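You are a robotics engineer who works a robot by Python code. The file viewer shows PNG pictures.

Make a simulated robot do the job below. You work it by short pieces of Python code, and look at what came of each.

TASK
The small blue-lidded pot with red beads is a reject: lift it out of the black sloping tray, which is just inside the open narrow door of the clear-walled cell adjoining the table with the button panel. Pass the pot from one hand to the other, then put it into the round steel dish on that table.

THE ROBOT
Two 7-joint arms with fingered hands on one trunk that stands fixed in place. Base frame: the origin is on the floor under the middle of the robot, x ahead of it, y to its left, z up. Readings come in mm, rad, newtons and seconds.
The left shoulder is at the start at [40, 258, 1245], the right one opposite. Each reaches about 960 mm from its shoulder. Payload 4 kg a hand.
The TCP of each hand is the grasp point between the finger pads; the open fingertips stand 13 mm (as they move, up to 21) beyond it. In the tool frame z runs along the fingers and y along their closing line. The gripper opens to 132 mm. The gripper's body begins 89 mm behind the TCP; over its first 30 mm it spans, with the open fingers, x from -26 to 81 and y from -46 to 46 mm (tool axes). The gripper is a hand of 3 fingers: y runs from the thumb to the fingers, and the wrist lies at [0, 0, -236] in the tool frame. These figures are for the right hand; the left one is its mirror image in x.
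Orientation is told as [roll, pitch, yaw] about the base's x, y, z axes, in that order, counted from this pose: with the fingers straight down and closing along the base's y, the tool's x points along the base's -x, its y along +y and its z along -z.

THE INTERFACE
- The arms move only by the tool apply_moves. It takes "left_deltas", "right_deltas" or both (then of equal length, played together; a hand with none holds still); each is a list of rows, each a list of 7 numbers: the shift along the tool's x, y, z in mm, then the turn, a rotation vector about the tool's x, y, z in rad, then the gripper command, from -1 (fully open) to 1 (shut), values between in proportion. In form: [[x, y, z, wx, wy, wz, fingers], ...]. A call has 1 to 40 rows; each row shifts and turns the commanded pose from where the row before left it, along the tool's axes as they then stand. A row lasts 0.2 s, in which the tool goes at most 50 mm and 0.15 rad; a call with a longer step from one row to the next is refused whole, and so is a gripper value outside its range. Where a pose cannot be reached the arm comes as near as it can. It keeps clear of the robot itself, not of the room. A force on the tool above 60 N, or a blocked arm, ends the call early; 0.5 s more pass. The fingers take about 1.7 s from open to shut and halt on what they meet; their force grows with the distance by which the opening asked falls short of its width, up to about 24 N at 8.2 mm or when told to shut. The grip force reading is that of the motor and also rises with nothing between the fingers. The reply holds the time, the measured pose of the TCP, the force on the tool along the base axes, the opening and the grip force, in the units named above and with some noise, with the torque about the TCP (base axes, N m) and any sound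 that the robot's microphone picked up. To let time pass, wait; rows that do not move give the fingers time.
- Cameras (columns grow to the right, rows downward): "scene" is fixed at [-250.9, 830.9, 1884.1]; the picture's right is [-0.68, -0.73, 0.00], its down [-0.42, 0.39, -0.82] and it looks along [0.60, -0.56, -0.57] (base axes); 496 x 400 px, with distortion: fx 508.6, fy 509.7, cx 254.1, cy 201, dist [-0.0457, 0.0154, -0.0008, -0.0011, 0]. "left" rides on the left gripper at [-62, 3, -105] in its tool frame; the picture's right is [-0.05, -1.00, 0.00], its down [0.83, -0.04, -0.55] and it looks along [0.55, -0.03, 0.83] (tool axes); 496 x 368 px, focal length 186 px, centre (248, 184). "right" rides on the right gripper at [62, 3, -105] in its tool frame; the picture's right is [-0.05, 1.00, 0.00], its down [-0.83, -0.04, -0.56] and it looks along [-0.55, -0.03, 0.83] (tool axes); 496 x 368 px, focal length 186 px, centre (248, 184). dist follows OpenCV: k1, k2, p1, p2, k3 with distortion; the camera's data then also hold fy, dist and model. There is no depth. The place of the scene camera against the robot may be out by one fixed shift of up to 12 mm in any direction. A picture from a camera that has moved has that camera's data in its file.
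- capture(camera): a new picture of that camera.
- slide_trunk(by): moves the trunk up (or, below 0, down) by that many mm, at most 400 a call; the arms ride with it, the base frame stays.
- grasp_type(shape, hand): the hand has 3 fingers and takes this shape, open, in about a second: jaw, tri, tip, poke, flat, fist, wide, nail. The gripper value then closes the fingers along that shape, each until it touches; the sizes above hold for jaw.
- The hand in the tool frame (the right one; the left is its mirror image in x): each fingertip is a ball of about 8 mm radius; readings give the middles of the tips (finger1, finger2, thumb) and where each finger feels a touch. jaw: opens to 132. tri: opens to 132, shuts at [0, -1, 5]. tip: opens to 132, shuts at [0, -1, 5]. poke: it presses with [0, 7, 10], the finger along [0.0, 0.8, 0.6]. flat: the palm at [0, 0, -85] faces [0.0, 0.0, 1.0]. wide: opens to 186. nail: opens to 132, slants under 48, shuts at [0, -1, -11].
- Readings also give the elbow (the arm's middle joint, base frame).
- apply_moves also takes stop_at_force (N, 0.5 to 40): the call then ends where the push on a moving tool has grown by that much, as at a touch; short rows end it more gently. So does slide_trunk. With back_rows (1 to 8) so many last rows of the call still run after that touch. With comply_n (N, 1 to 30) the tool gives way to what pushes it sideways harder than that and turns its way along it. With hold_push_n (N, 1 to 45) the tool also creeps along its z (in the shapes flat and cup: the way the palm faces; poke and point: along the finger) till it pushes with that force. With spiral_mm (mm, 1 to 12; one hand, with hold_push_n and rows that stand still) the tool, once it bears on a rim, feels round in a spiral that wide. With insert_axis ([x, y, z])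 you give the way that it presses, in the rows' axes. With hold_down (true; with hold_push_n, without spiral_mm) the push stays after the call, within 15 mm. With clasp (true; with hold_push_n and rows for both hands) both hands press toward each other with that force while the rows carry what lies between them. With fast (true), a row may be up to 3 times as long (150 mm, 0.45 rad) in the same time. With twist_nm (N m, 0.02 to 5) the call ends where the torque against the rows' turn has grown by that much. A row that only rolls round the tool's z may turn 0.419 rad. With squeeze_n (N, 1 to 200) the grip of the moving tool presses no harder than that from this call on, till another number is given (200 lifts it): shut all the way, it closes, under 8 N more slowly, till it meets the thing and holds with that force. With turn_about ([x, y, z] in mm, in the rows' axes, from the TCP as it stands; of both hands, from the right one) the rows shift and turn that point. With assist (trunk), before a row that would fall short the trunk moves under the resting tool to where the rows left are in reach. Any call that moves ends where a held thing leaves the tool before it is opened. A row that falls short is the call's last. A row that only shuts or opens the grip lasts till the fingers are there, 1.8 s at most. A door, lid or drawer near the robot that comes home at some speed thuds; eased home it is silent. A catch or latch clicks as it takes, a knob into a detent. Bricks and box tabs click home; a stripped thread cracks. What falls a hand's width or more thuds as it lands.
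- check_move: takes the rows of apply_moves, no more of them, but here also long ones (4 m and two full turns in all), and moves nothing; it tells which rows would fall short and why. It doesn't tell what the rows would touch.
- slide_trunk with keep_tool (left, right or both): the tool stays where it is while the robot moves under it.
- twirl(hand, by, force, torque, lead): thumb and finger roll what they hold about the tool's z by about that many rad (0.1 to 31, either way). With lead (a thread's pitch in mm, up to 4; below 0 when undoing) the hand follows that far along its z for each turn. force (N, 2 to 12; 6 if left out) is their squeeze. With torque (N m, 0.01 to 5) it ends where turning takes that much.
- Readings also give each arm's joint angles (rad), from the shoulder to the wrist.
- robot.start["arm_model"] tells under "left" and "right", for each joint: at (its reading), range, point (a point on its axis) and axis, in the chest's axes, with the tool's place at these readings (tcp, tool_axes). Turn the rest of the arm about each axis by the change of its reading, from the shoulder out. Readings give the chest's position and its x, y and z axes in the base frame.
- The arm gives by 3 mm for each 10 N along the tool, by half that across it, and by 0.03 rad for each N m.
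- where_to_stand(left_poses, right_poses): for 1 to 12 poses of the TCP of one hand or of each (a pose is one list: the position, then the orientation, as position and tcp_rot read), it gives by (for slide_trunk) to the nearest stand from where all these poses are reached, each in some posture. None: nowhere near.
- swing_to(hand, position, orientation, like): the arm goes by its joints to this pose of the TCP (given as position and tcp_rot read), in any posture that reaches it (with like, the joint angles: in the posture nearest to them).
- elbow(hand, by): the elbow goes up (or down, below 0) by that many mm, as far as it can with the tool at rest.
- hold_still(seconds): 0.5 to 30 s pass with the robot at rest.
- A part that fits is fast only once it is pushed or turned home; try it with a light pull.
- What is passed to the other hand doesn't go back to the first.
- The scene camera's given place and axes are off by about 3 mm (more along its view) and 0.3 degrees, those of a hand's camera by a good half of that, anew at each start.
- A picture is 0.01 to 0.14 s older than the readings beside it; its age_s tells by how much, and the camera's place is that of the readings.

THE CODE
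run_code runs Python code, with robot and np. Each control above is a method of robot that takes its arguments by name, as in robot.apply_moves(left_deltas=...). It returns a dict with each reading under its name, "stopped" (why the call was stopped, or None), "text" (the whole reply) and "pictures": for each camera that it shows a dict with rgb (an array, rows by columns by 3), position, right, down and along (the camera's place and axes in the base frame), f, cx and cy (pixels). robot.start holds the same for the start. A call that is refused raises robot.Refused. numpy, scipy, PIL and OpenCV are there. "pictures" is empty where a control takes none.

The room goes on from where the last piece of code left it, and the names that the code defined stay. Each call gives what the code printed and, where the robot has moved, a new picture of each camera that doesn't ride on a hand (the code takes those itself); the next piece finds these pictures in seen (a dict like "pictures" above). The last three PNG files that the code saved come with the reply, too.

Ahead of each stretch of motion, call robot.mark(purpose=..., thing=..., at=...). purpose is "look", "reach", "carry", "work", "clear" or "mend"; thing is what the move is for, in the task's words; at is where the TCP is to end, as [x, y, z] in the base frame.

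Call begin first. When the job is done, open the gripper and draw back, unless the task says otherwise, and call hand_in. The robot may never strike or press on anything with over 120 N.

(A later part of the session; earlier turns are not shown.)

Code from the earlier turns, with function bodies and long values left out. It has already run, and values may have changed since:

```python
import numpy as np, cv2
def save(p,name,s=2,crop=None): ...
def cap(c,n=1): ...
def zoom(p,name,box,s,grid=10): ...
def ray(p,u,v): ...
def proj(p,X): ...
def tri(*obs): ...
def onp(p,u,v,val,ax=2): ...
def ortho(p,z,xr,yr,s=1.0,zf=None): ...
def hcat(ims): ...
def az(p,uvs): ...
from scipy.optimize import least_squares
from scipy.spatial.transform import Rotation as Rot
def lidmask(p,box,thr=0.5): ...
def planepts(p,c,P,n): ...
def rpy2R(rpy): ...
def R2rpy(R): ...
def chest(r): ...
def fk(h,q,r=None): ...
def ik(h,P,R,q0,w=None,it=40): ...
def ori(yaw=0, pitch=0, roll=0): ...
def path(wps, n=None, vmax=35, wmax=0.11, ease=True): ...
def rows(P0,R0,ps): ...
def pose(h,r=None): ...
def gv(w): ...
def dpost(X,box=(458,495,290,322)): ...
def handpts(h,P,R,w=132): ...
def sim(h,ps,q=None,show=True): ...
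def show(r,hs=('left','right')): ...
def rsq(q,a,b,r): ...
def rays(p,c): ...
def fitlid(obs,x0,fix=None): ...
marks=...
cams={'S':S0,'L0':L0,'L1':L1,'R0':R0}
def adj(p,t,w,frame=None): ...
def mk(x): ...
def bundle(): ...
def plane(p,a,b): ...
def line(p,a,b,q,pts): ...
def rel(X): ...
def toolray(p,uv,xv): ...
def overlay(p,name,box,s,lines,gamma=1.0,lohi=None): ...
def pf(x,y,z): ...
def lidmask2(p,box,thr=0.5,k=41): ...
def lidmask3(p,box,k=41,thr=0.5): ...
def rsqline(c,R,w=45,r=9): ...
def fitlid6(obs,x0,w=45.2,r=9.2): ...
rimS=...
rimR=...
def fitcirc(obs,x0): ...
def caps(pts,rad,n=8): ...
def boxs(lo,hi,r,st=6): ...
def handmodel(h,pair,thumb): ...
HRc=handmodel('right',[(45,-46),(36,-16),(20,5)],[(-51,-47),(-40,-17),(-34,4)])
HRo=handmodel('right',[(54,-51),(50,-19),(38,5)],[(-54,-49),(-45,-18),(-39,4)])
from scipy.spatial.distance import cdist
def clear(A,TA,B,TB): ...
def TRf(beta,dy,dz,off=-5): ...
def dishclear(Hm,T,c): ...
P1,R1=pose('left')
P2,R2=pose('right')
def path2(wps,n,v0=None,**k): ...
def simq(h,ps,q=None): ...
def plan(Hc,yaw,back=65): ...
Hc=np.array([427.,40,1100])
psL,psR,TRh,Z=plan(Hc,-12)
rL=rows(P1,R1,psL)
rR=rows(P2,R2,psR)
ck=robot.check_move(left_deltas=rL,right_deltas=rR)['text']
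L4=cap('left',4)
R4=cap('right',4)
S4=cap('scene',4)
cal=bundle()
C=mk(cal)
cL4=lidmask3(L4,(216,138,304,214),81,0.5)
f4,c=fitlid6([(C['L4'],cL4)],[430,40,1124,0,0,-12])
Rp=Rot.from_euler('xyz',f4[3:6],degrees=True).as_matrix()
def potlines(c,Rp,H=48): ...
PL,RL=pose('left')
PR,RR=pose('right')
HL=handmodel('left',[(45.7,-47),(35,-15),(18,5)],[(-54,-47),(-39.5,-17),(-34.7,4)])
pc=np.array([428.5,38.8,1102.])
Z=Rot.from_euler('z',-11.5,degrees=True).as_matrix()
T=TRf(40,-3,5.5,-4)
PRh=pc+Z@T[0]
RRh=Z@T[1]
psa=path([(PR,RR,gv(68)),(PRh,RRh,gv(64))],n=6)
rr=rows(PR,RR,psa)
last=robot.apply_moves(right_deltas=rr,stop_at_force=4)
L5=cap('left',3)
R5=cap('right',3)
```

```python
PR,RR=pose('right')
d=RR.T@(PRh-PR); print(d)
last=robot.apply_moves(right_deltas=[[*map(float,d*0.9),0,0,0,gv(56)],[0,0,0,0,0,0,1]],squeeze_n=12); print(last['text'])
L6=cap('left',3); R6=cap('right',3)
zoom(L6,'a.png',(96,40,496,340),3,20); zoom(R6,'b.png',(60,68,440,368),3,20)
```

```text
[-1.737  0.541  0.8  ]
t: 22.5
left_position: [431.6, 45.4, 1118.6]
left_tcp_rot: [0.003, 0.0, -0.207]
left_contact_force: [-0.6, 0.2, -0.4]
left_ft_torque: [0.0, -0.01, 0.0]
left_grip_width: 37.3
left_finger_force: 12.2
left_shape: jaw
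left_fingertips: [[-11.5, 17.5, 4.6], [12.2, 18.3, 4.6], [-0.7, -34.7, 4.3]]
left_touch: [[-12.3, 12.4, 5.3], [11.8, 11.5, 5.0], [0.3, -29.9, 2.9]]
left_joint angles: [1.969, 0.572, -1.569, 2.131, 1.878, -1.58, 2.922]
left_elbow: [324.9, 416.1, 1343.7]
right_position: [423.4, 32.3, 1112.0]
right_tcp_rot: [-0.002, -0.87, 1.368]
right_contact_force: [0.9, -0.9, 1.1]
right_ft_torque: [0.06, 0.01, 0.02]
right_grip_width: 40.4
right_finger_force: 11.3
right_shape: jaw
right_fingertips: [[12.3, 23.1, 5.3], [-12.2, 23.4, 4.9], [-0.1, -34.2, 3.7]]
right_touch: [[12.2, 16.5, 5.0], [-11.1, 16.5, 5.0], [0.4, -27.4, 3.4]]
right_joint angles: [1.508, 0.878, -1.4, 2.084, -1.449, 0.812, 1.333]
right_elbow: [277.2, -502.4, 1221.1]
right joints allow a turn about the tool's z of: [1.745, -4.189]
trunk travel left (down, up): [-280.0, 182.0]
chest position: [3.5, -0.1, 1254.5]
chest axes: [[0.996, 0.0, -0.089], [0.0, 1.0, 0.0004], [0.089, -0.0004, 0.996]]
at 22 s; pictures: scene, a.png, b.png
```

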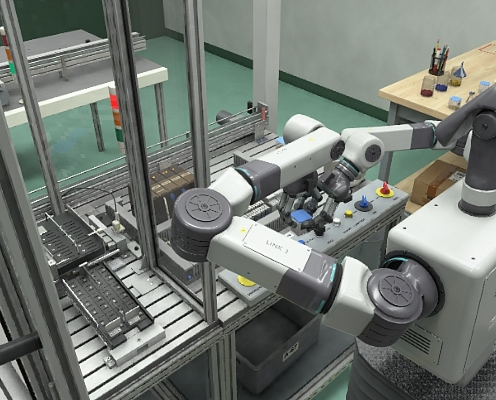

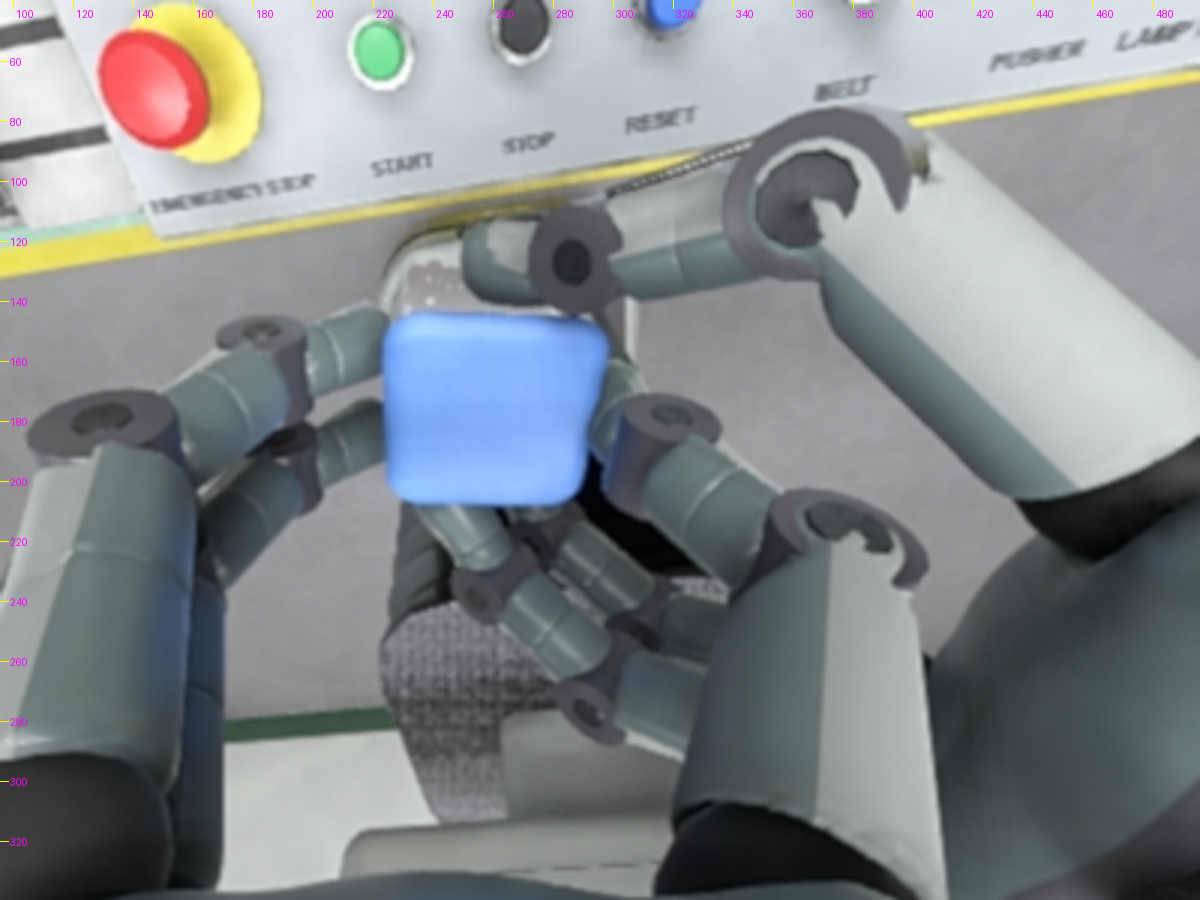

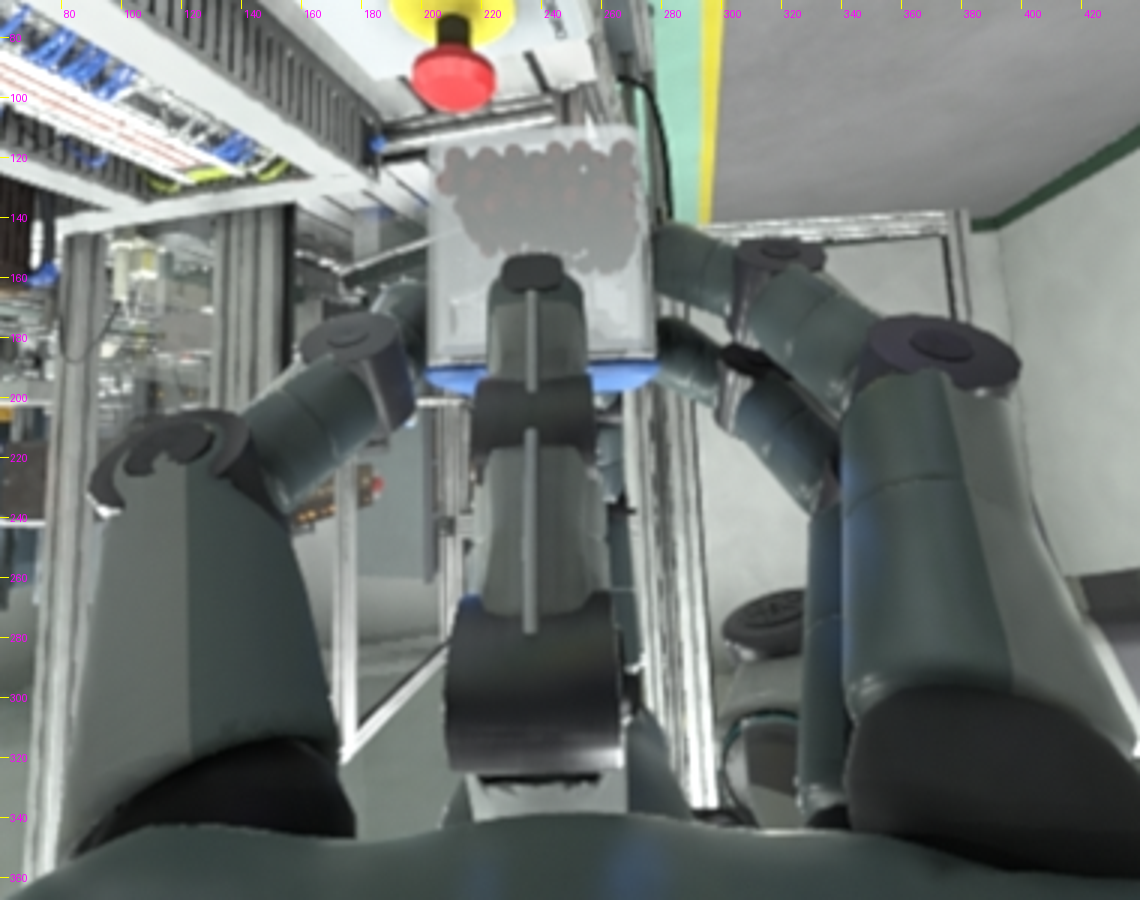

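```python
PL,RL=pose('left'); PR,RR=pose('right')
HRc=handmodel('right',[(47,-47),(38,-16),(23,5)],[(-53,-47),(-40,-17),(-34,4)])
HLo=handmodel('left',[(57,-52),(57,-19),(48,5)],[(-55.5,-50),(-47,-18),(-48,4)])
ey=Z@np.array([0,1,0.])
psl=[(PL,RL,gv(80))]+[(PL+ey*y+np.array([0,0,z]),ori(yw),gv(80)) for y,z,yw in((2,5,-12),(5,16,-12),(9,31,-12),(20,50,-12),(36,65,-13),(50,74,-14),(56,77,-14))]
print([round(clear(HLo,(p,R),HRc,(PR,RR)),1) for p,R,g in psl],simq('left',psl))
rl=rows(PL,RL,psl); ck=robot.check_move(left_deltas=rl)['text']; print(ck); assert ck.startswith('every row')
robot.mark(purpose='clear',thing='small blue-lidded pot with red beads, passed to the right hand',at=[float(x) for x in psl[-1][0]])
last=robot.apply_moves(left_deltas=rl); print(last['text'])
L7=cap('left',3); R7=cap('right',4)
zoom(L7,'a.png',(96,40,496,340),3,20); zoom(R7,'b.png',(160,90,330,220),7,10)
```

```text
[np.float64(5.7), np.float64(7.1), np.float64(5.8), np.float64(11.2), np.float64(28.0), np.float64(43.2), np.float64(54.5), np.float64(59.2)] (array([ 2.05 ,  0.688, -1.475,  2.069,  2.008, -1.72 ,  2.755]), array([ 298.,  450., 1363.]), 87, 160, np.float64(0.0), array([2.05, 0.69, 1.57, 2.12, 2.01, 1.72, 2.91]))
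every row is in reach
left fingertips at the last pose, as now bent (base frame): [[458.0, 114.0, 1189.0], [435.0, 120.0, 1189.0], [434.0, 66.0, 1190.0]]
t: 25.7
left_position: [440.3, 101.6, 1194.3]
left_tcp_rot: [0.003, -0.001, -0.249]
left_contact_force: [0.5, -0.5, -0.1]
left_ft_torque: [0.0, -0.03, -0.01]
left_grip_width: 80.1
left_finger_force: 0.0
left_shape: jaw
left_fingertips: [[-11.9, 48.2, 5.0], [11.1, 47.0, 4.9], [-0.1, -49.0, 5.0]]
left_joint angles: [2.044, 0.698, -1.456, 2.091, 2.007, -1.73, 2.768]
left_elbow: [298.5, 455.3, 1361.7]
right_position: [423.4, 32.5, 1111.8]
right_tcp_rot: [0.0, -0.87, 1.368]
right_contact_force: [-0.3, 1.3, 0.7]
right_ft_torque: [-0.03, -0.02, 0.0]
right_grip_width: 39.4
right_finger_force: 12.3
right_shape: jaw
right_fingertips: [[12.3, 23.1, 5.3], [-12.2, 23.4, 4.9], [0.2, -32.7, 4.1]]
right_touch: [[11.8, 16.9, 4.9], [-12.0, 15.8, 5.3], [-0.1, -26.4, 3.7]]
right_joint angles: [1.508, 0.876, -1.4, 2.084, -1.447, 0.812, 1.333]
right_elbow: [277.2, -498.3, 1221.6]
left joints allow a turn about the tool's z of: [5.76, -0.698]
trunk travel left (down, up): [-280.0, 182.0]
chest position: [3.4, 0.1, 1254.5]
chest axes: [[0.996, 0.0, -0.0889], [0.0, 1.0, 0.0003], [0.0889, -0.0003, 0.996]]
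at 26 s; pictures: scene, a.png, b.png
```

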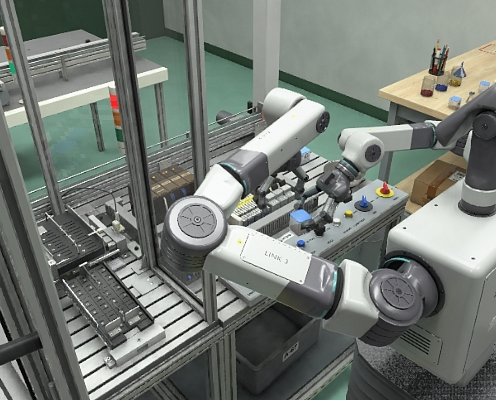

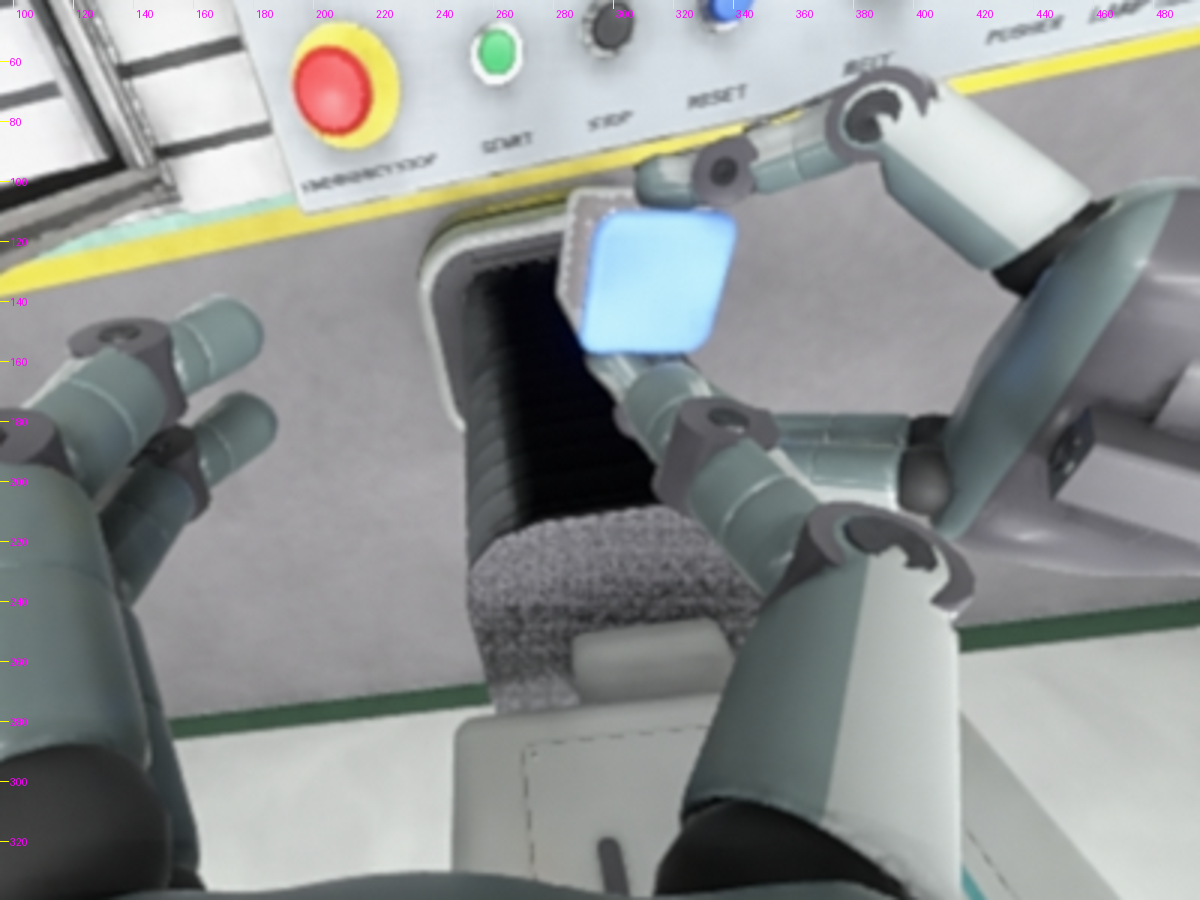

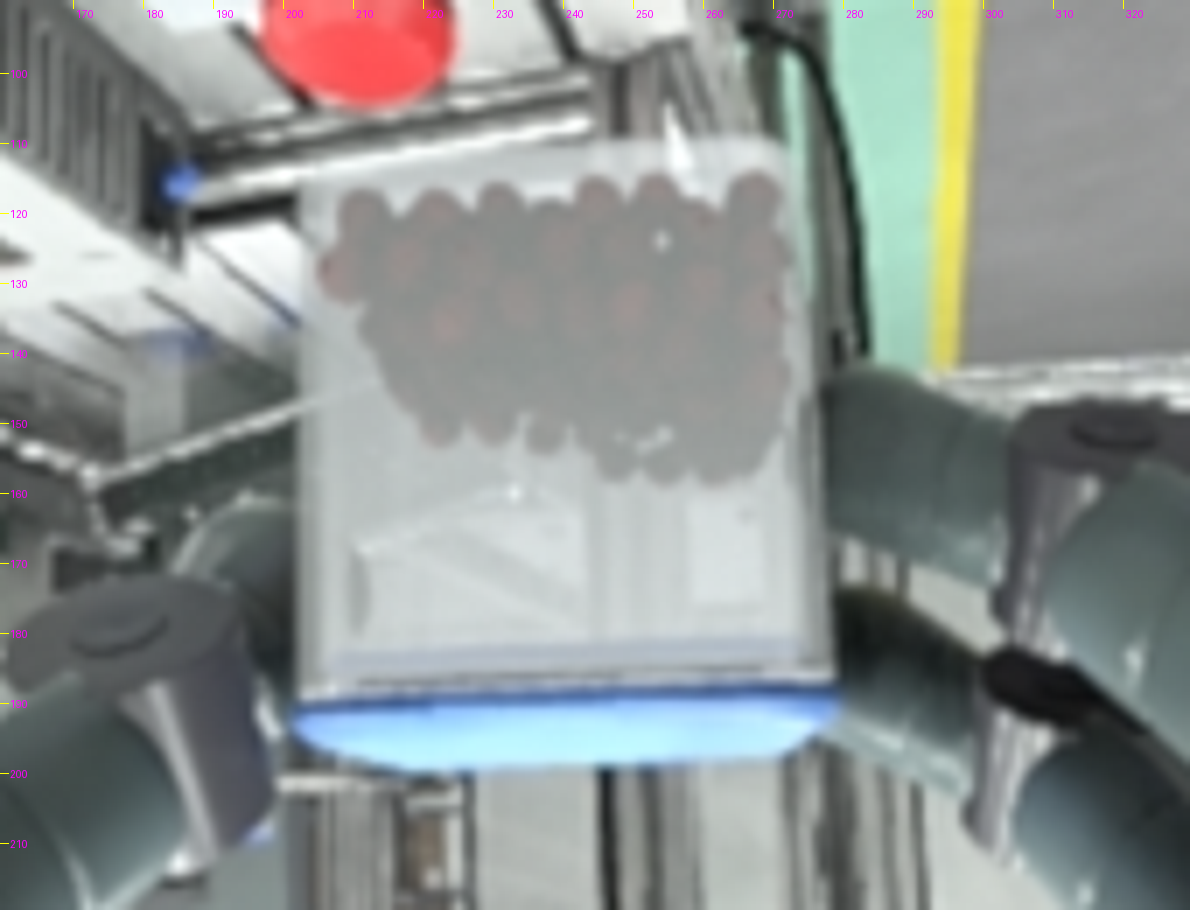

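```python
cams.update(L7=L7,R7=R7); C=mk(cal)
PR,RR=pose('right'); PL,RL=pose('left')
def onface(p,uv,off):
    o,d=ray(p,*uv); t=((pc+ey*off-o)@ey)/(d@ey); return o+d*t
for uv in[(210,112.3),(266,109.3),(208,189.5),(272,187)]: print(onface(C['R7'],uv,-21.7).round(1))
print('top',onface(C['R7'],(240,199),15).round(1))
print('rim',fitcirc([(C['S'],rimS),(C['R0'],rimR)],[682,-477,932,75])[0])
print('slots S',[onp(C['S'],*uv,899)[0] for uv in[(318,206.5),(318.5,195.3),(310,189.3),(300.5,184.3),(291.3,179.3)]],'R',[onp(C['R0'],*uv,899)[0] for uv in[(200,138.8),(200,155.5),(200,170.7),(200,184),(200,196.7)]])
pb=np.array([pc[0],pc[1],onface(C['R7'],(238,110.6),-21.7)[2]])
pb_t=RR.T@(pb-PR); print('pot base',pb,pb_t)
dish=np.array([680.,-477,901]); psi=52
ed=np.array([np.cos(np.radians(psi)),np.sin(np.radians(psi)),0])
def tcp_for(base,R): return np.array(base,float)-R@pb_t
Rd=ori(psi,49); Pd=tcp_for(dish+ed*12,Rd); Pab=tcp_for(dish+ed*(-12)+[0,0,75],Rd)
wpR=[(PR,RR,1),(tcp_for((452,-70,1072),ori(75,50)),ori(75,50),1),(tcp_for((545,-290,1055),ori(64,50)),ori(64,50),1),(tcp_for((640,-450,1015),ori(54,49)),ori(54,49),1),(Pab,Rd,1)]
psD=path2(wpR,20); qd=sim('right',psD)
sim('right',path([psD[-1],(Pd,Rd,1)],n=4),qd)
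rD=rows(PR,RR,psD); print(np.linalg.norm(np.array(rD)[:,:3],axis=1).round(0))
print(robot.check_move(right_deltas=rows(PR,RR,psD+path([psD[-1],(Pd,Rd,1)],n=4)))['text'])
X=HRo[0]@Rd.T+Pd; cm=Pd+Rd@[70,3,-108]; print('camera',cm,'lowest',(X[:,2]-HRo[1]).min(),'wrist',Pd-236*Rd[:,2])
r_=np.hypot(X[:,0]-dish[0],X[:,1]-dish[1]); print('rim clear',(cdist(np.c_[r_,X[:,2]-899],np.linspace([62,0],[76,33],20)).min(1)-HRo[1]).min())
```

```text
[ 438.6   14.6 1077.2]
[ 406.1   21.2 1077.3]
[ 440.5   14.2 1123. ]
[ 405.2   21.4 1123.2]
top [ 433.1   53.2 1127.8]
rim [ 677.  -472.5  932.4   75.2]
slots S [np.float64(619.7), np.float64(662.9), np.float64(707.9), np.float64(752.4), np.float64(797.5)] R [np.float64(624.6), np.float64(669.5), np.float64(714.8), np.float64(758.5), np.float64(804.3)]
pot base [ 428.5    38.8  1077.15] [21.843 -3.727 27.845]
[ 425.   22. 1111.] q [ 1.49  0.91 -1.4   2.08 -1.42  0.81  1.29] el [ 270. -507. 1219.] e0.000 post: fore 450 wrist 375 hand 241
[ 430.   -2. 1110.] q [ 1.47  0.98 -1.38  2.09 -1.38  0.81  1.23] el [ 251. -522. 1218.] e0.000 post: fore 473 wrist 398 hand 261
[ 436.  -34. 1109.] q [ 1.44  1.07 -1.36  2.1  -1.32  0.82  1.14] el [ 225. -541. 1218.] e0.000 post: fore 504 wrist 430 hand 291
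[ 444.  -67. 1107.] q [ 1.41  1.16 -1.35  2.1  -1.26  0.82  1.04] el [ 200. -557. 1218.] e0.000 post: fore 535 wrist 461 hand 321
[ 453.  -98. 1105.] q [ 1.38  1.23 -1.33  2.09 -1.2   0.83  0.95] el [ 177. -568. 1221.] e0.000 post: fore 565 wrist 491 hand 350
[ 463. -130. 1103.] q [ 1.36  1.3  -1.32  2.07 -1.14  0.84  0.87] el [ 156. -577. 1224.] e0.000 post: fore 594 wrist 521 hand 379
[ 475. -160. 1101.] q [ 1.34  1.35 -1.31  2.04 -1.08  0.85  0.79] el [ 140. -583. 1227.] e0.000 post: fore 623 wrist 550 hand 408
[ 488. -191. 1098.] q [ 1.32  1.39 -1.31  1.99 -1.03  0.86  0.71] el [ 127. -587. 1230.] e0.000 post: fore 651 wrist 580 hand 437
[ 502. -221. 1096.] q [ 1.31  1.42 -1.31  1.94 -0.98  0.88  0.64] el [ 117. -589. 1232.] e0.000 post: fore 679 wrist 609 hand 466
[ 516. -251. 1093.] q [ 1.29  1.44 -1.31  1.88 -0.94  0.9   0.57] el [ 111. -591. 1233.] e0.000 post: fore 707 wrist 638 hand 496
[ 532. -282. 1091.] q [ 1.29  1.45 -1.3   1.8  -0.9   0.93  0.51] el [ 109. -591. 1233.] e0.000 post: fore 735 wrist 667 hand 525
[ 548. -312. 1088.] q [ 1.28  1.44 -1.3   1.73 -0.87  0.95  0.46] el [ 109. -591. 1233.] e0.000 post: fore 763 wrist 696 hand 556
[ 564. -343. 1086.] q [ 1.28  1.43 -1.3   1.64 -0.85  0.98  0.42] el [ 113. -590. 1232.] e0.000 post: fore 791 wrist 726 hand 587
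[ 580. -373. 1082.] q [ 1.28  1.41 -1.3   1.54 -0.84  1.01  0.38] el [ 119. -589. 1229.] e0.000 post: fore 818 wrist 754 hand 617
[ 597. -401. 1075.] q [ 1.28  1.39 -1.3   1.44 -0.82  1.04  0.34] el [ 128. -586. 1226.] e0.000 post: fore 843 wrist 781 hand 647
[ 614. -428. 1066.] q [ 1.28  1.35 -1.31  1.34 -0.81  1.06  0.3 ] el [ 139. -583. 1221.] e0.000 post: fore 866 wrist 807 hand 675
[ 632. -451. 1051.] q [ 1.27  1.3  -1.31  1.23 -0.8   1.07  0.26] el [ 152. -577. 1214.] e0.000 post: fore 881 wrist 829 hand 700
[ 649. -472. 1032.] q [ 1.26  1.24 -1.32  1.1  -0.78  1.08  0.2 ] el [ 169. -570. 1205.] e0.000 post: fore 888 wrist 850 hand 723
[ 661. -484. 1017.] q [ 1.25  1.19 -1.33  1.01 -0.76  1.1   0.16] el [ 182. -563. 1198.] e0.000 post: fore 887 wrist 863 hand 738
[ 666. -489. 1011.] q [ 1.24  1.17 -1.33  0.97 -0.75  1.1   0.14] el [ 188. -559. 1194.] e0.000 post: fore 885 wrist 868 hand 744
[ 668. -486.  999.] q [ 1.22  1.16 -1.33  0.96 -0.74  1.09  0.12] el [ 191. -557. 1190.] e0.000 post: fore 882 wrist 865 hand 741
[ 673. -480.  972.] q [ 1.19  1.12 -1.33  0.93 -0.72  1.06  0.08] el [ 198. -551. 1179.] e0.000 post: fore 874 wrist 859 hand 736
[ 678. -473.  946.] q [ 1.15  1.08 -1.34  0.89 -0.7   1.03  0.05] el [ 205. -544. 1168.] e0.000 post: fore 866 wrist 854 hand 730
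[ 680. -471.  936.] q [ 1.14  1.06 -1.34  0.87 -0.69  1.02  0.03] el [ 209. -540. 1163.] e0.000 post: fore 863 wrist 851 hand 728
[11. 24. 33. 33. 33. 33. 33. 33. 33. 34. 34. 35. 35. 34. 34. 33. 32. 33. 23.  9.]
every row is in reach
right fingertips at the last pose, as now bent (base frame): [[661.0, -458.0, 921.0], [671.0, -445.0, 939.0], [710.0, -486.0, 931.0]]
camera [ 599.516 -569.089  953.778] lowest 915.4161390034708 wrist [ 570.679 -610.871 1090.583]
rim clear 10.50835759526123
at 26 s; pictures: scene
```

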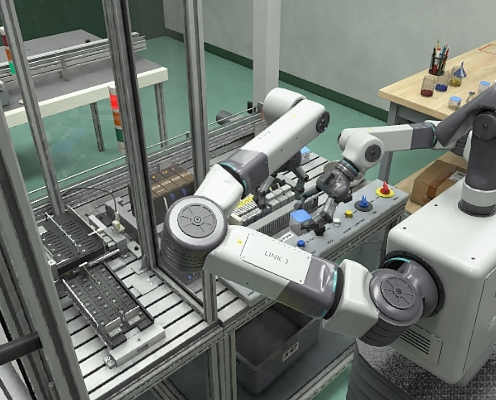

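```python
robot.mark(purpose='carry',thing='small blue-lidded pot with red beads, to the round steel dish',at=[float(x) for x in Pd])
last=robot.apply_moves(right_deltas=rD); show(last,['right'])
R8=cap('right',4); S8=cap('scene',4)
zoom(R8,'a.png',(0,0,496,368),2.5,20); zoom(S8,'b.png',(300,100,420,210),9,10)
```

```text
stopped None t 30.8
  right position [668.5, -487.9, 1007.3]
  right tcp_rot [0.007, -0.859, 0.91]
  right contact_force [-0.7, -0.5, 0.1]
  right grip_width 39.3
  right finger_force 12.3
  right fingertips [[12.3, 23.1, 5.3], [-12.2, 23.4, 4.9], [0.2, -32.7, 4.1]]
  right joint angles [1.227, 1.176, -1.304, 0.983, -0.759, 1.101, 0.141]
  right elbow [184.6, -559.3, 1193.9]
right_touch [[12.1, 18.0, 5.0], [-12.0, 17.0, 5.4], [0.2, -27.4, 3.5]]
at 31 s; pictures: scene, a.png, b.png
```

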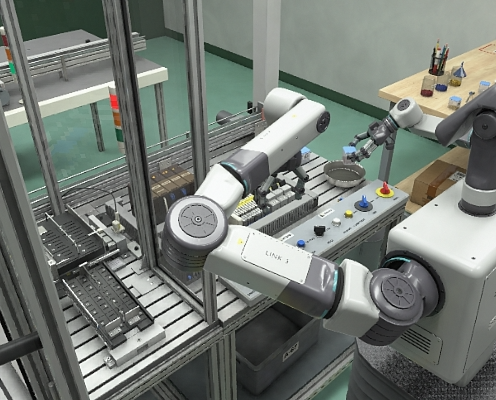

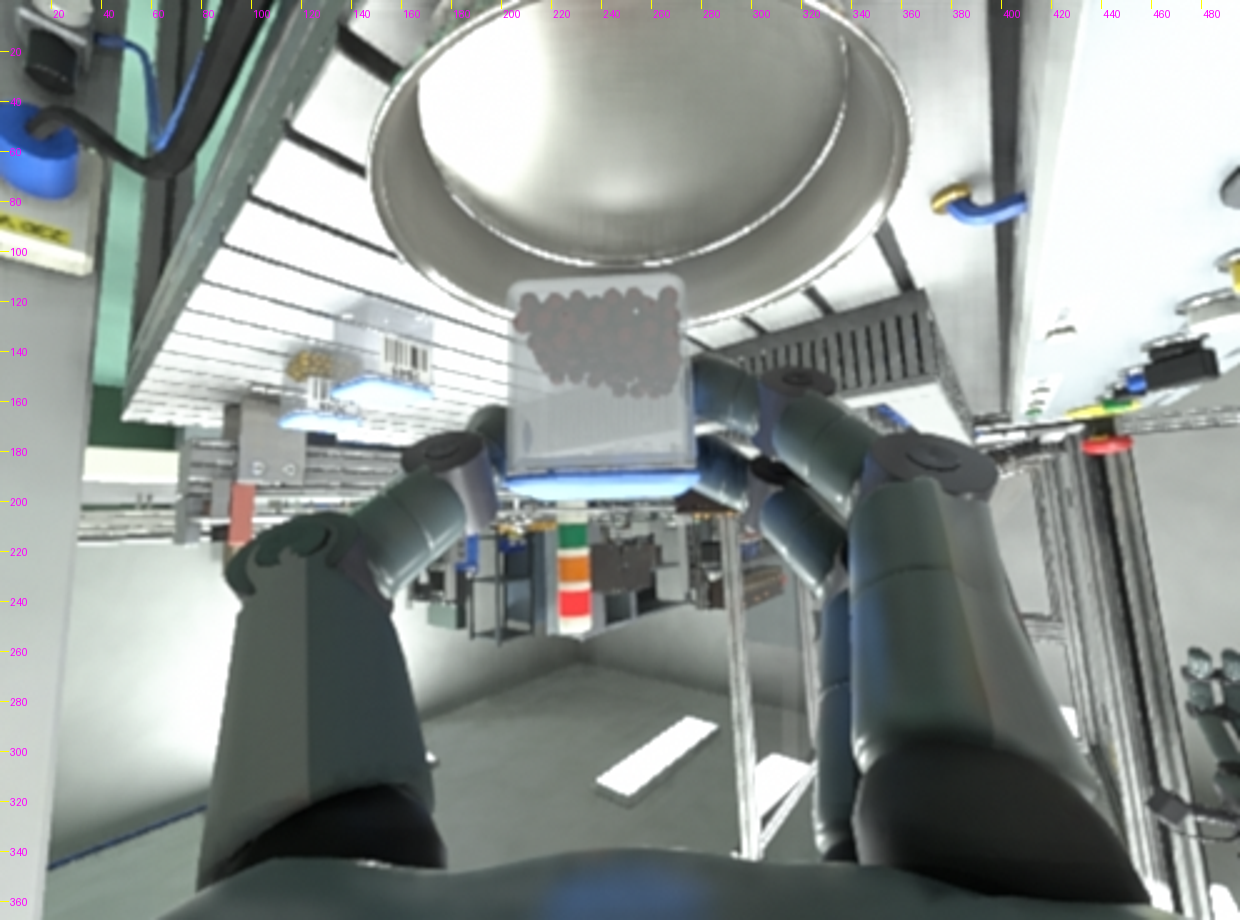

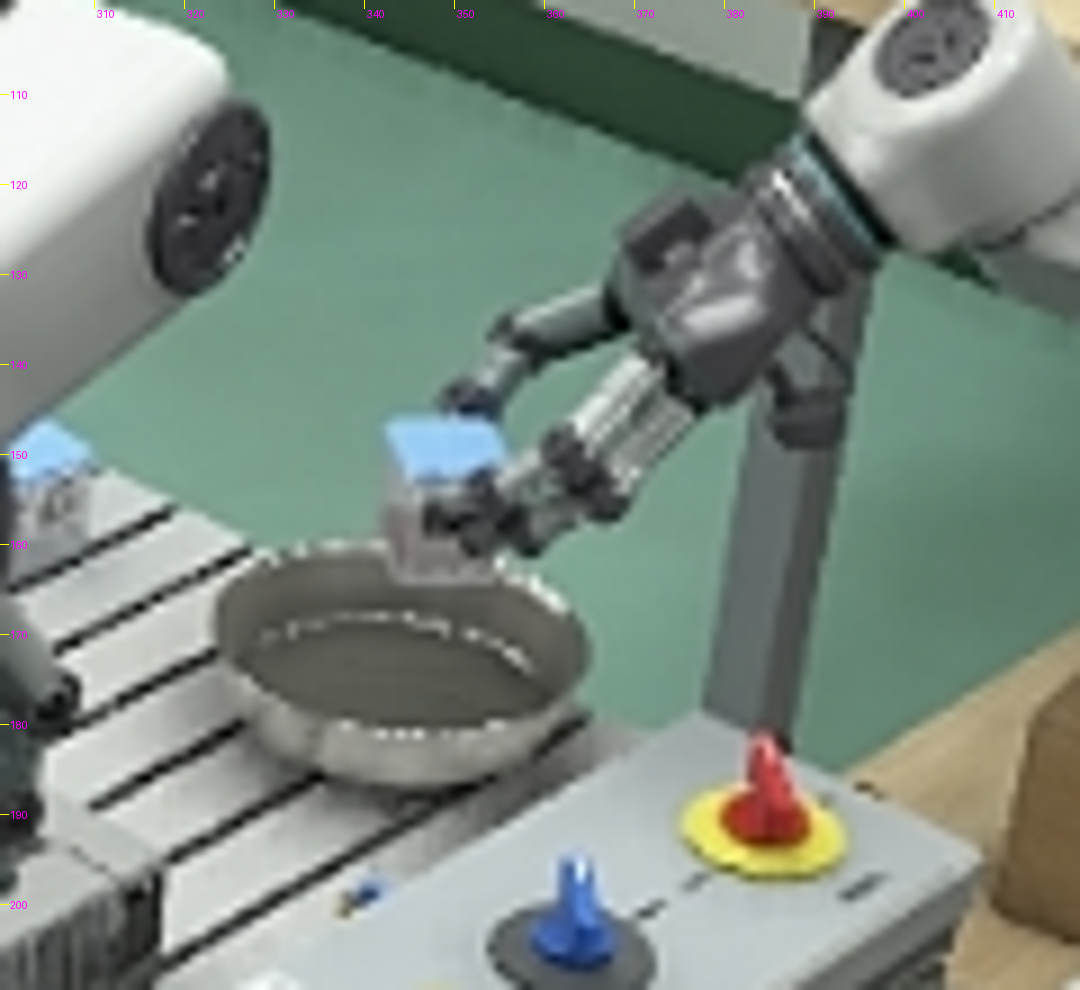

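```python
cams.update(R8=R8); C=mk(cal)
rim8=[(u/2.5-.5,v/2.5-.5) for u,v in[(490,0),(440,42),(398,80),(373,130),(368,170),(380,220),(410,262),(450,293),(500,316),(700,325),(760,306),(820,272),(870,228),(900,175),(912,120),(902,70),(880,30),(855,0)]]
fl8=[(u/2.5-.5,v/2.5-.5) for u,v in[(418,95),(425,150),(450,197),(500,235),(560,257),(620,264),(690,257),(750,232),(800,190),(835,135),(848,75)]]
x,e=fitcirc([(C['R8'],rim8),(C['R0'],rimR),(C['S'],rimS)],[680,-477,932,75]); print(x,e)
print(fitcirc([(C['R8'],rim8),(C['R0'],rimR)],[680,-477,932,75])[0])
flR=[(120.5,148),(120,156),(123,165),(128,141.5),(155,182.5),(163,179),(169,172)]
print('floor',fitcirc([(C['R8'],fl8),(C['R0'],flR)],[680,-477,902,62]))
def circ(c,r): t=np.linspace(0,2*np.pi,80); return np.c_[c[0]+r*np.cos(t),c[1]+r*np.sin(t),0*t+c[2]]
overlay(C['R8'],'a.png',(120,0,400,150),4,[(circ(x[:3],x[3]),'red')])
for uv in[(12,55),(15,95)]: print(ray(C['R8'],*uv))
```

```text
[ 672.6 -464.9  940.2   75.2] [ 0.2 -0.6  0.6  1.2  1.8  2.7  3.5  4.3  4.9  4.5  2.9  0.3 -0.1 -0.9 -0.2  0.1  0.6  1.3  2.4  1.3 -0.9 -3.1 -3.8  0.6 -1.8 -4.8 -4.5 -2.2  0.4  1.2  2.
  1.1 -1.3 -4.1 -5.3 -4.6 -6.1 -4.6 -0.5  2.2  3.3  3.6  2.3  0.1]
[ 672.8 -466.5  942.4   74.9]
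floor (array([ 672.8, -467. ,  915.5,   62.7]), array([ 1.1,  1.5,  2.2,  0.3, -1.7, -1.9,  0.9,  1.5,  0.8,  0.7,  1. ,  0. , -1.4, -1.2, -2. ,  0.9, -1.6, -1.1]))
(array([ 591.049, -579.012, 1029.981]), array([ 0.87 , -0.048, -0.491]))
(array([ 591.049, -579.012, 1029.981]), array([ 0.921, -0.036, -0.389]))
at 31 s; pictures: a.png
```

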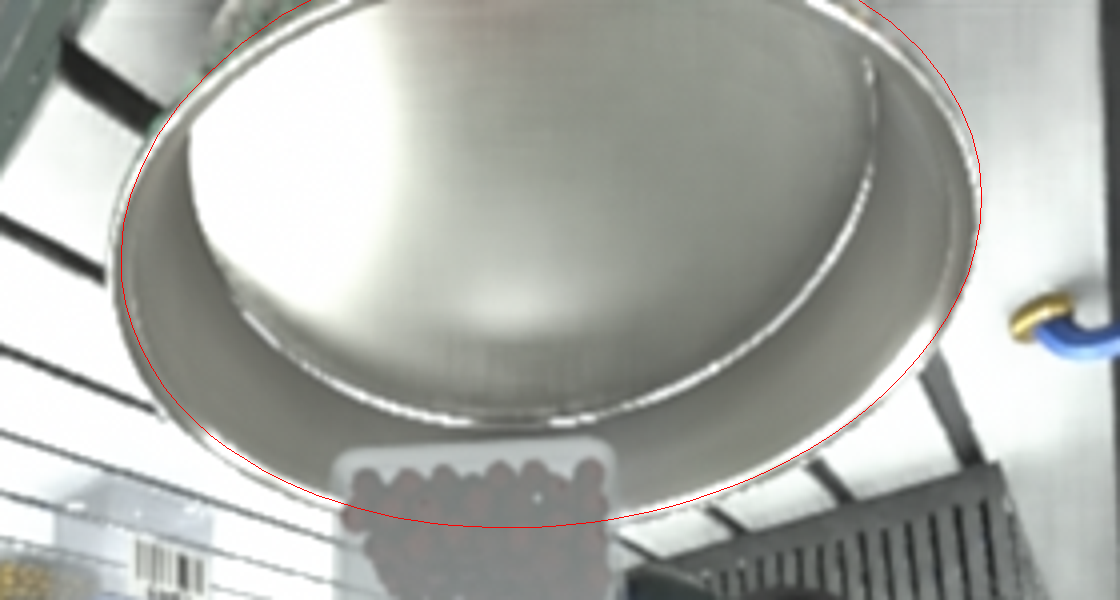

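```python
hcat([ortho(C['R8'],899,(560,900),(-600,-300),2.4),ortho(C['R0'],899,(560,900),(-600,-300),2.4)]).save('a.png')
for z in (899,905,910):
    print(z,[onp(C['R8'],u/2.5-.5,v/2.5-.5,z)[:2] for u,v in[(1003,30),(1006,250),(365,57),(898,258),(325,150),(820,300),(300,220),(280,268),(270,303)]])
for z in (925,930,935,940):
    q=np.array([onp(C['R8'],u,v,z)[:2] for u,v in rim8]); s=least_squares(lambda x:np.hypot(*(q-x[:2]).T)-x[2],[680,-470,75]); print('rim',z,s.x.round(1),s.fun.std().round(2))
for z in (900,905,910):
    q=np.array([onp(C['R8'],u,v,z)[:2] for u,v in fl8]); s=least_squares(lambda x:np.hypot(*(q-x[:2]).T)-x[2],[680,-470,75]); print('floor',z,s.x.round(1),s.fun.std().round(2))
print('fitting',tri((C['R8'],380,78.5),(C['R0'],184,129)),tri((C['R8'],380,78.5),(C['S'],338,200.3)))
```

```text
899 [array([ 577.1, -418.6]), array([ 576.4, -269.1]), array([ 715.5, -532.1]), array([ 621.1, -301.4]), array([ 759.5, -527.6]), array([ 667.5, -279.9]), array([ 808.2, -521. ]), array([ 857.2, -515.5]), array([ 903.7, -508.3])]
905 [array([ 577.7, -425.9]), array([ 577. , -283.3]), array([ 709.8, -534.2]), array([ 619.7, -314.2]), array([ 751.8, -529.9]), array([ 664. , -293.6]), array([ 798.2, -523.7]), array([ 845. , -518.4]), array([ 889.4, -511.5])]
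910 [array([ 578.3, -432. ]), array([ 577.6, -295.1]), array([ 705., -536.]), array([ 618.5, -324.8]), array([ 745.4, -531.9]), array([ 661.1, -305. ]), array([ 789.9, -525.9]), array([ 834.8, -520.8]), array([ 877.5, -514.2])]
rim 925 [ 689.2 -444.4   90.2] 0.96
rim 930 [ 684.5 -450.8   85.9] 0.9
rim 935 [ 679.8 -457.3   81.6] 0.87
rim 940 [ 675.2 -463.7   77.3] 0.83
floor 900 [ 682.8 -453.    72.3] 1.11
floor 905 [ 679.3 -457.9   69.5] 1.09
floor 910 [ 675.7 -462.7   66.7] 1.04
fitting (array([ 595.6, -350.8,  904.5]), [1.1, 1.1]) (array([ 595.1, -345.2,  901.4]), [0.5, 0.5])
at 31 s; pictures: a.png
```

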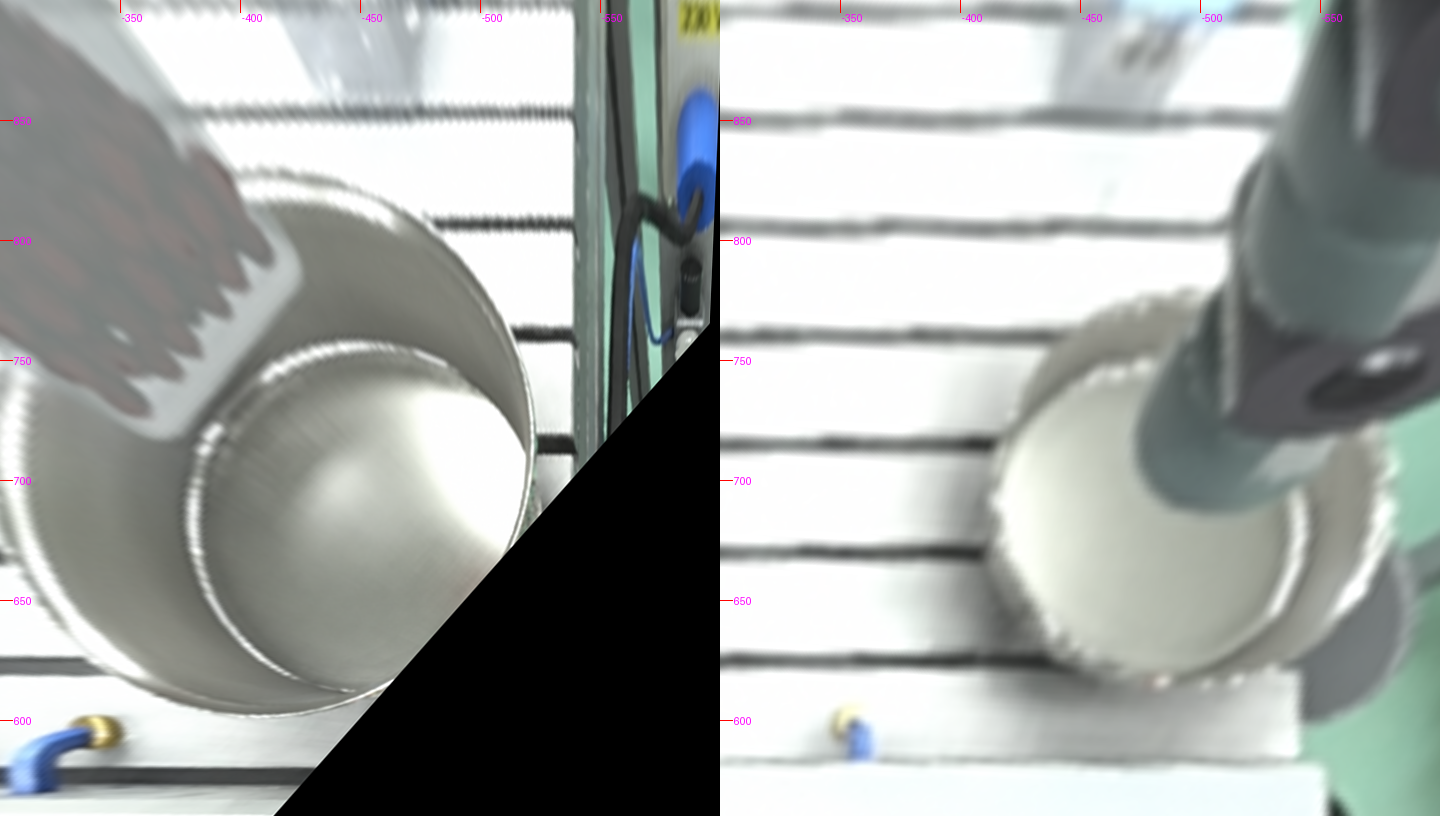

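```python
dish=np.array([675.,-465.5,902])
HRr=handmodel('right',[(52,-50),(45,-18),(33,5)],[(-54,-48),(-43,-18),(-38,4)])
W=np.linspace([64,903],[76,942],25)
def rimclear(H,P,R):
    X=H[0]@R.T+P; r_=np.hypot(X[:,0]-dish[0],X[:,1]-dish[1]); return round(float((cdist(np.c_[r_,X[:,2]],W).min(1)-H[1]).min()),1)
el=np.array([-ed[1],ed[0],0])
for tilt in (0,2,4):
    for off in (12,18,22,26):
        R=ori(psi,50-tilt)
        print(tilt,off,[(rimclear(HRc,tcp_for(dish+ed*off+el*s,R),R),rimclear(HRr,tcp_for(dish+ed*off+el*s,R),R)) for s in(0,-4,-8)])
```

```text
0 12 [(7.2, 5.3), (9.3, 7.3), (11.5, 9.3)]
0 18 [(9.5, 7.3), (12.0, 9.6), (14.5, 11.7)]
0 22 [(11.0, 8.6), (13.7, 11.0), (16.3, 13.3)]
0 26 [(12.5, 9.9), (15.3, 12.3), (16.2, 14.9)]
2 12 [(9.3, 7.1), (11.4, 9.4), (13.6, 11.5)]
2 18 [(11.5, 9.2), (13.9, 11.6), (16.5, 13.8)]
2 22 [(12.9, 10.4), (15.6, 13.0), (17.7, 15.4)]
2 26 [(14.2, 11.6), (17.1, 14.3), (17.3, 16.4)]
4 12 [(11.4, 8.9), (13.5, 11.3), (15.7, 13.6)]
4 18 [(13.4, 10.8), (15.9, 13.5), (18.3, 15.9)]
4 22 [(14.7, 12.0), (17.4, 14.8), (18.9, 17.4)]
4 26 [(15.9, 13.1), (18.8, 16.0), (18.9, 15.9)]
at 31 s; pictures: none, as the robot has not moved
```

```python
PR,RR=pose('right')
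Rd=ori(psi,49.4); spot=dish+ed*18+el*(-5); Pd=tcp_for(spot,Rd); print(spot,Pd)
psd=path([(PR,RR,1),(Pd+[0,0,42]-ed*6,Rd,1),(Pd+[0,0,10],Rd,1)],n=6)
print([rimclear(HRc,p,R) for p,R,g in psd])
robot.mark(purpose='carry',thing='small blue-lidded pot with red beads, into the round steel dish',at=[float(x) for x in Pd])
last=robot.apply_moves(right_deltas=rows(PR,RR,psd)); show(last,['right'])
PR,RR=pose('right'); print('base',PR+RR@pb_t)
if last['stopped'] is None:
    h=PR[2]-Pd[2]+5; n=int(np.ceil(h/1.4))
    ps=[(PR-[0,0,h*(i+1)/n],RR,1) for i in range(n)]
    last=robot.apply_moves(right_deltas=rows(PR,RR,ps),stop_at_force=2.5); print(last['text'])
    PR,RR=pose('right'); print('base',PR+RR@pb_t)
R9=cap('right',3); S9=cap('scene',4)
zoom(R9,'a.png',(0,0,496,368),2.5,20); zoom(S9,'b.png',(300,110,420,220),9,10)
```

```text
[ 690.022 -454.394  902.   ] [ 682.82  -457.559  936.705]
[59.2, 54.0, 44.8, 33.4, 24.3, 20.4]
stopped None t 32.4
  right position [681.3, -457.8, 951.3]
  right tcp_rot [-0.007, -0.866, 0.908]
  right contact_force [1.1, 0.0, 5.3]
  right grip_width 39.3
  right finger_force 12.3
  right fingertips [[12.3, 23.1, 5.3], [-12.2, 23.4, 4.9], [0.2, -32.7, 4.1]]
  right joint angles [1.134, 1.101, -1.299, 0.963, -0.735, 0.993, 0.093]
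  right elbow [198.9, -544.5, 1167.8]
right_touch [[11.8, 16.9, 4.9], [-11.0, 16.7, 4.6], [-0.2, -27.2, 4.4]]
base [ 688.722 -454.664  916.639]
t: 33.4
left_position: [441.5, 100.0, 1193.7]
left_tcp_rot: [0.004, 0.0, -0.249]
left_contact_force: [0.7, 0.7, 0.6]
left_ft_torque: [0.01, 0.01, -0.01]
left_grip_width: 80.1
left_finger_force: 0.1
left_shape: jaw
left_fingertips: [[-11.9, 48.2, 5.0], [11.1, 47.0, 4.9], [-0.1, -49.0, 5.0]]
left_joint angles: [2.044, 0.698, -1.456, 2.091, 2.009, -1.73, 2.768]
left_elbow: [298.5, 455.3, 1361.7]
right_position: [681.5, -458.0, 951.6]
right_tcp_rot: [-0.006, -0.869, 0.909]
right_contact_force: [0.0, -0.7, 1.0]
right_ft_torque: [-0.02, 0.0, -0.01]
right_grip_width: 39.3
right_finger_force: 11.8
right_shape: jaw
right_fingertips: [[12.3, 23.1, 5.3], [-12.2, 23.4, 4.9], [0.2, -32.7, 4.1]]
right_touch: [[12.6, 16.8, 5.3], [-12.2, 17.2, 5.2], [0.7, -27.2, 3.8]]
right_joint angles: [1.134, 1.105, -1.297, 0.969, -0.733, 0.991, 0.093]
right_elbow: [199.4, -548.1, 1168.2]
right joints allow a turn about the tool's z of: [2.967, -3.142]
trunk travel left (down, up): [-280.0, 182.0]
chest position: [3.2, -1.9, 1254.2]
chest axes: [[0.996, 0.0001, -0.0897], [0.0, 1.0, 0.0015], [0.0897, -0.0015, 0.996]]
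stopped in row 3 (right hand): the force on the tool changed by as much as was asked; the commanded pose now lies on the row's line, as far along as the tool got
base [ 688.963 -454.755  916.957]
at 33 s; pictures: scene, a.png, b.png
```

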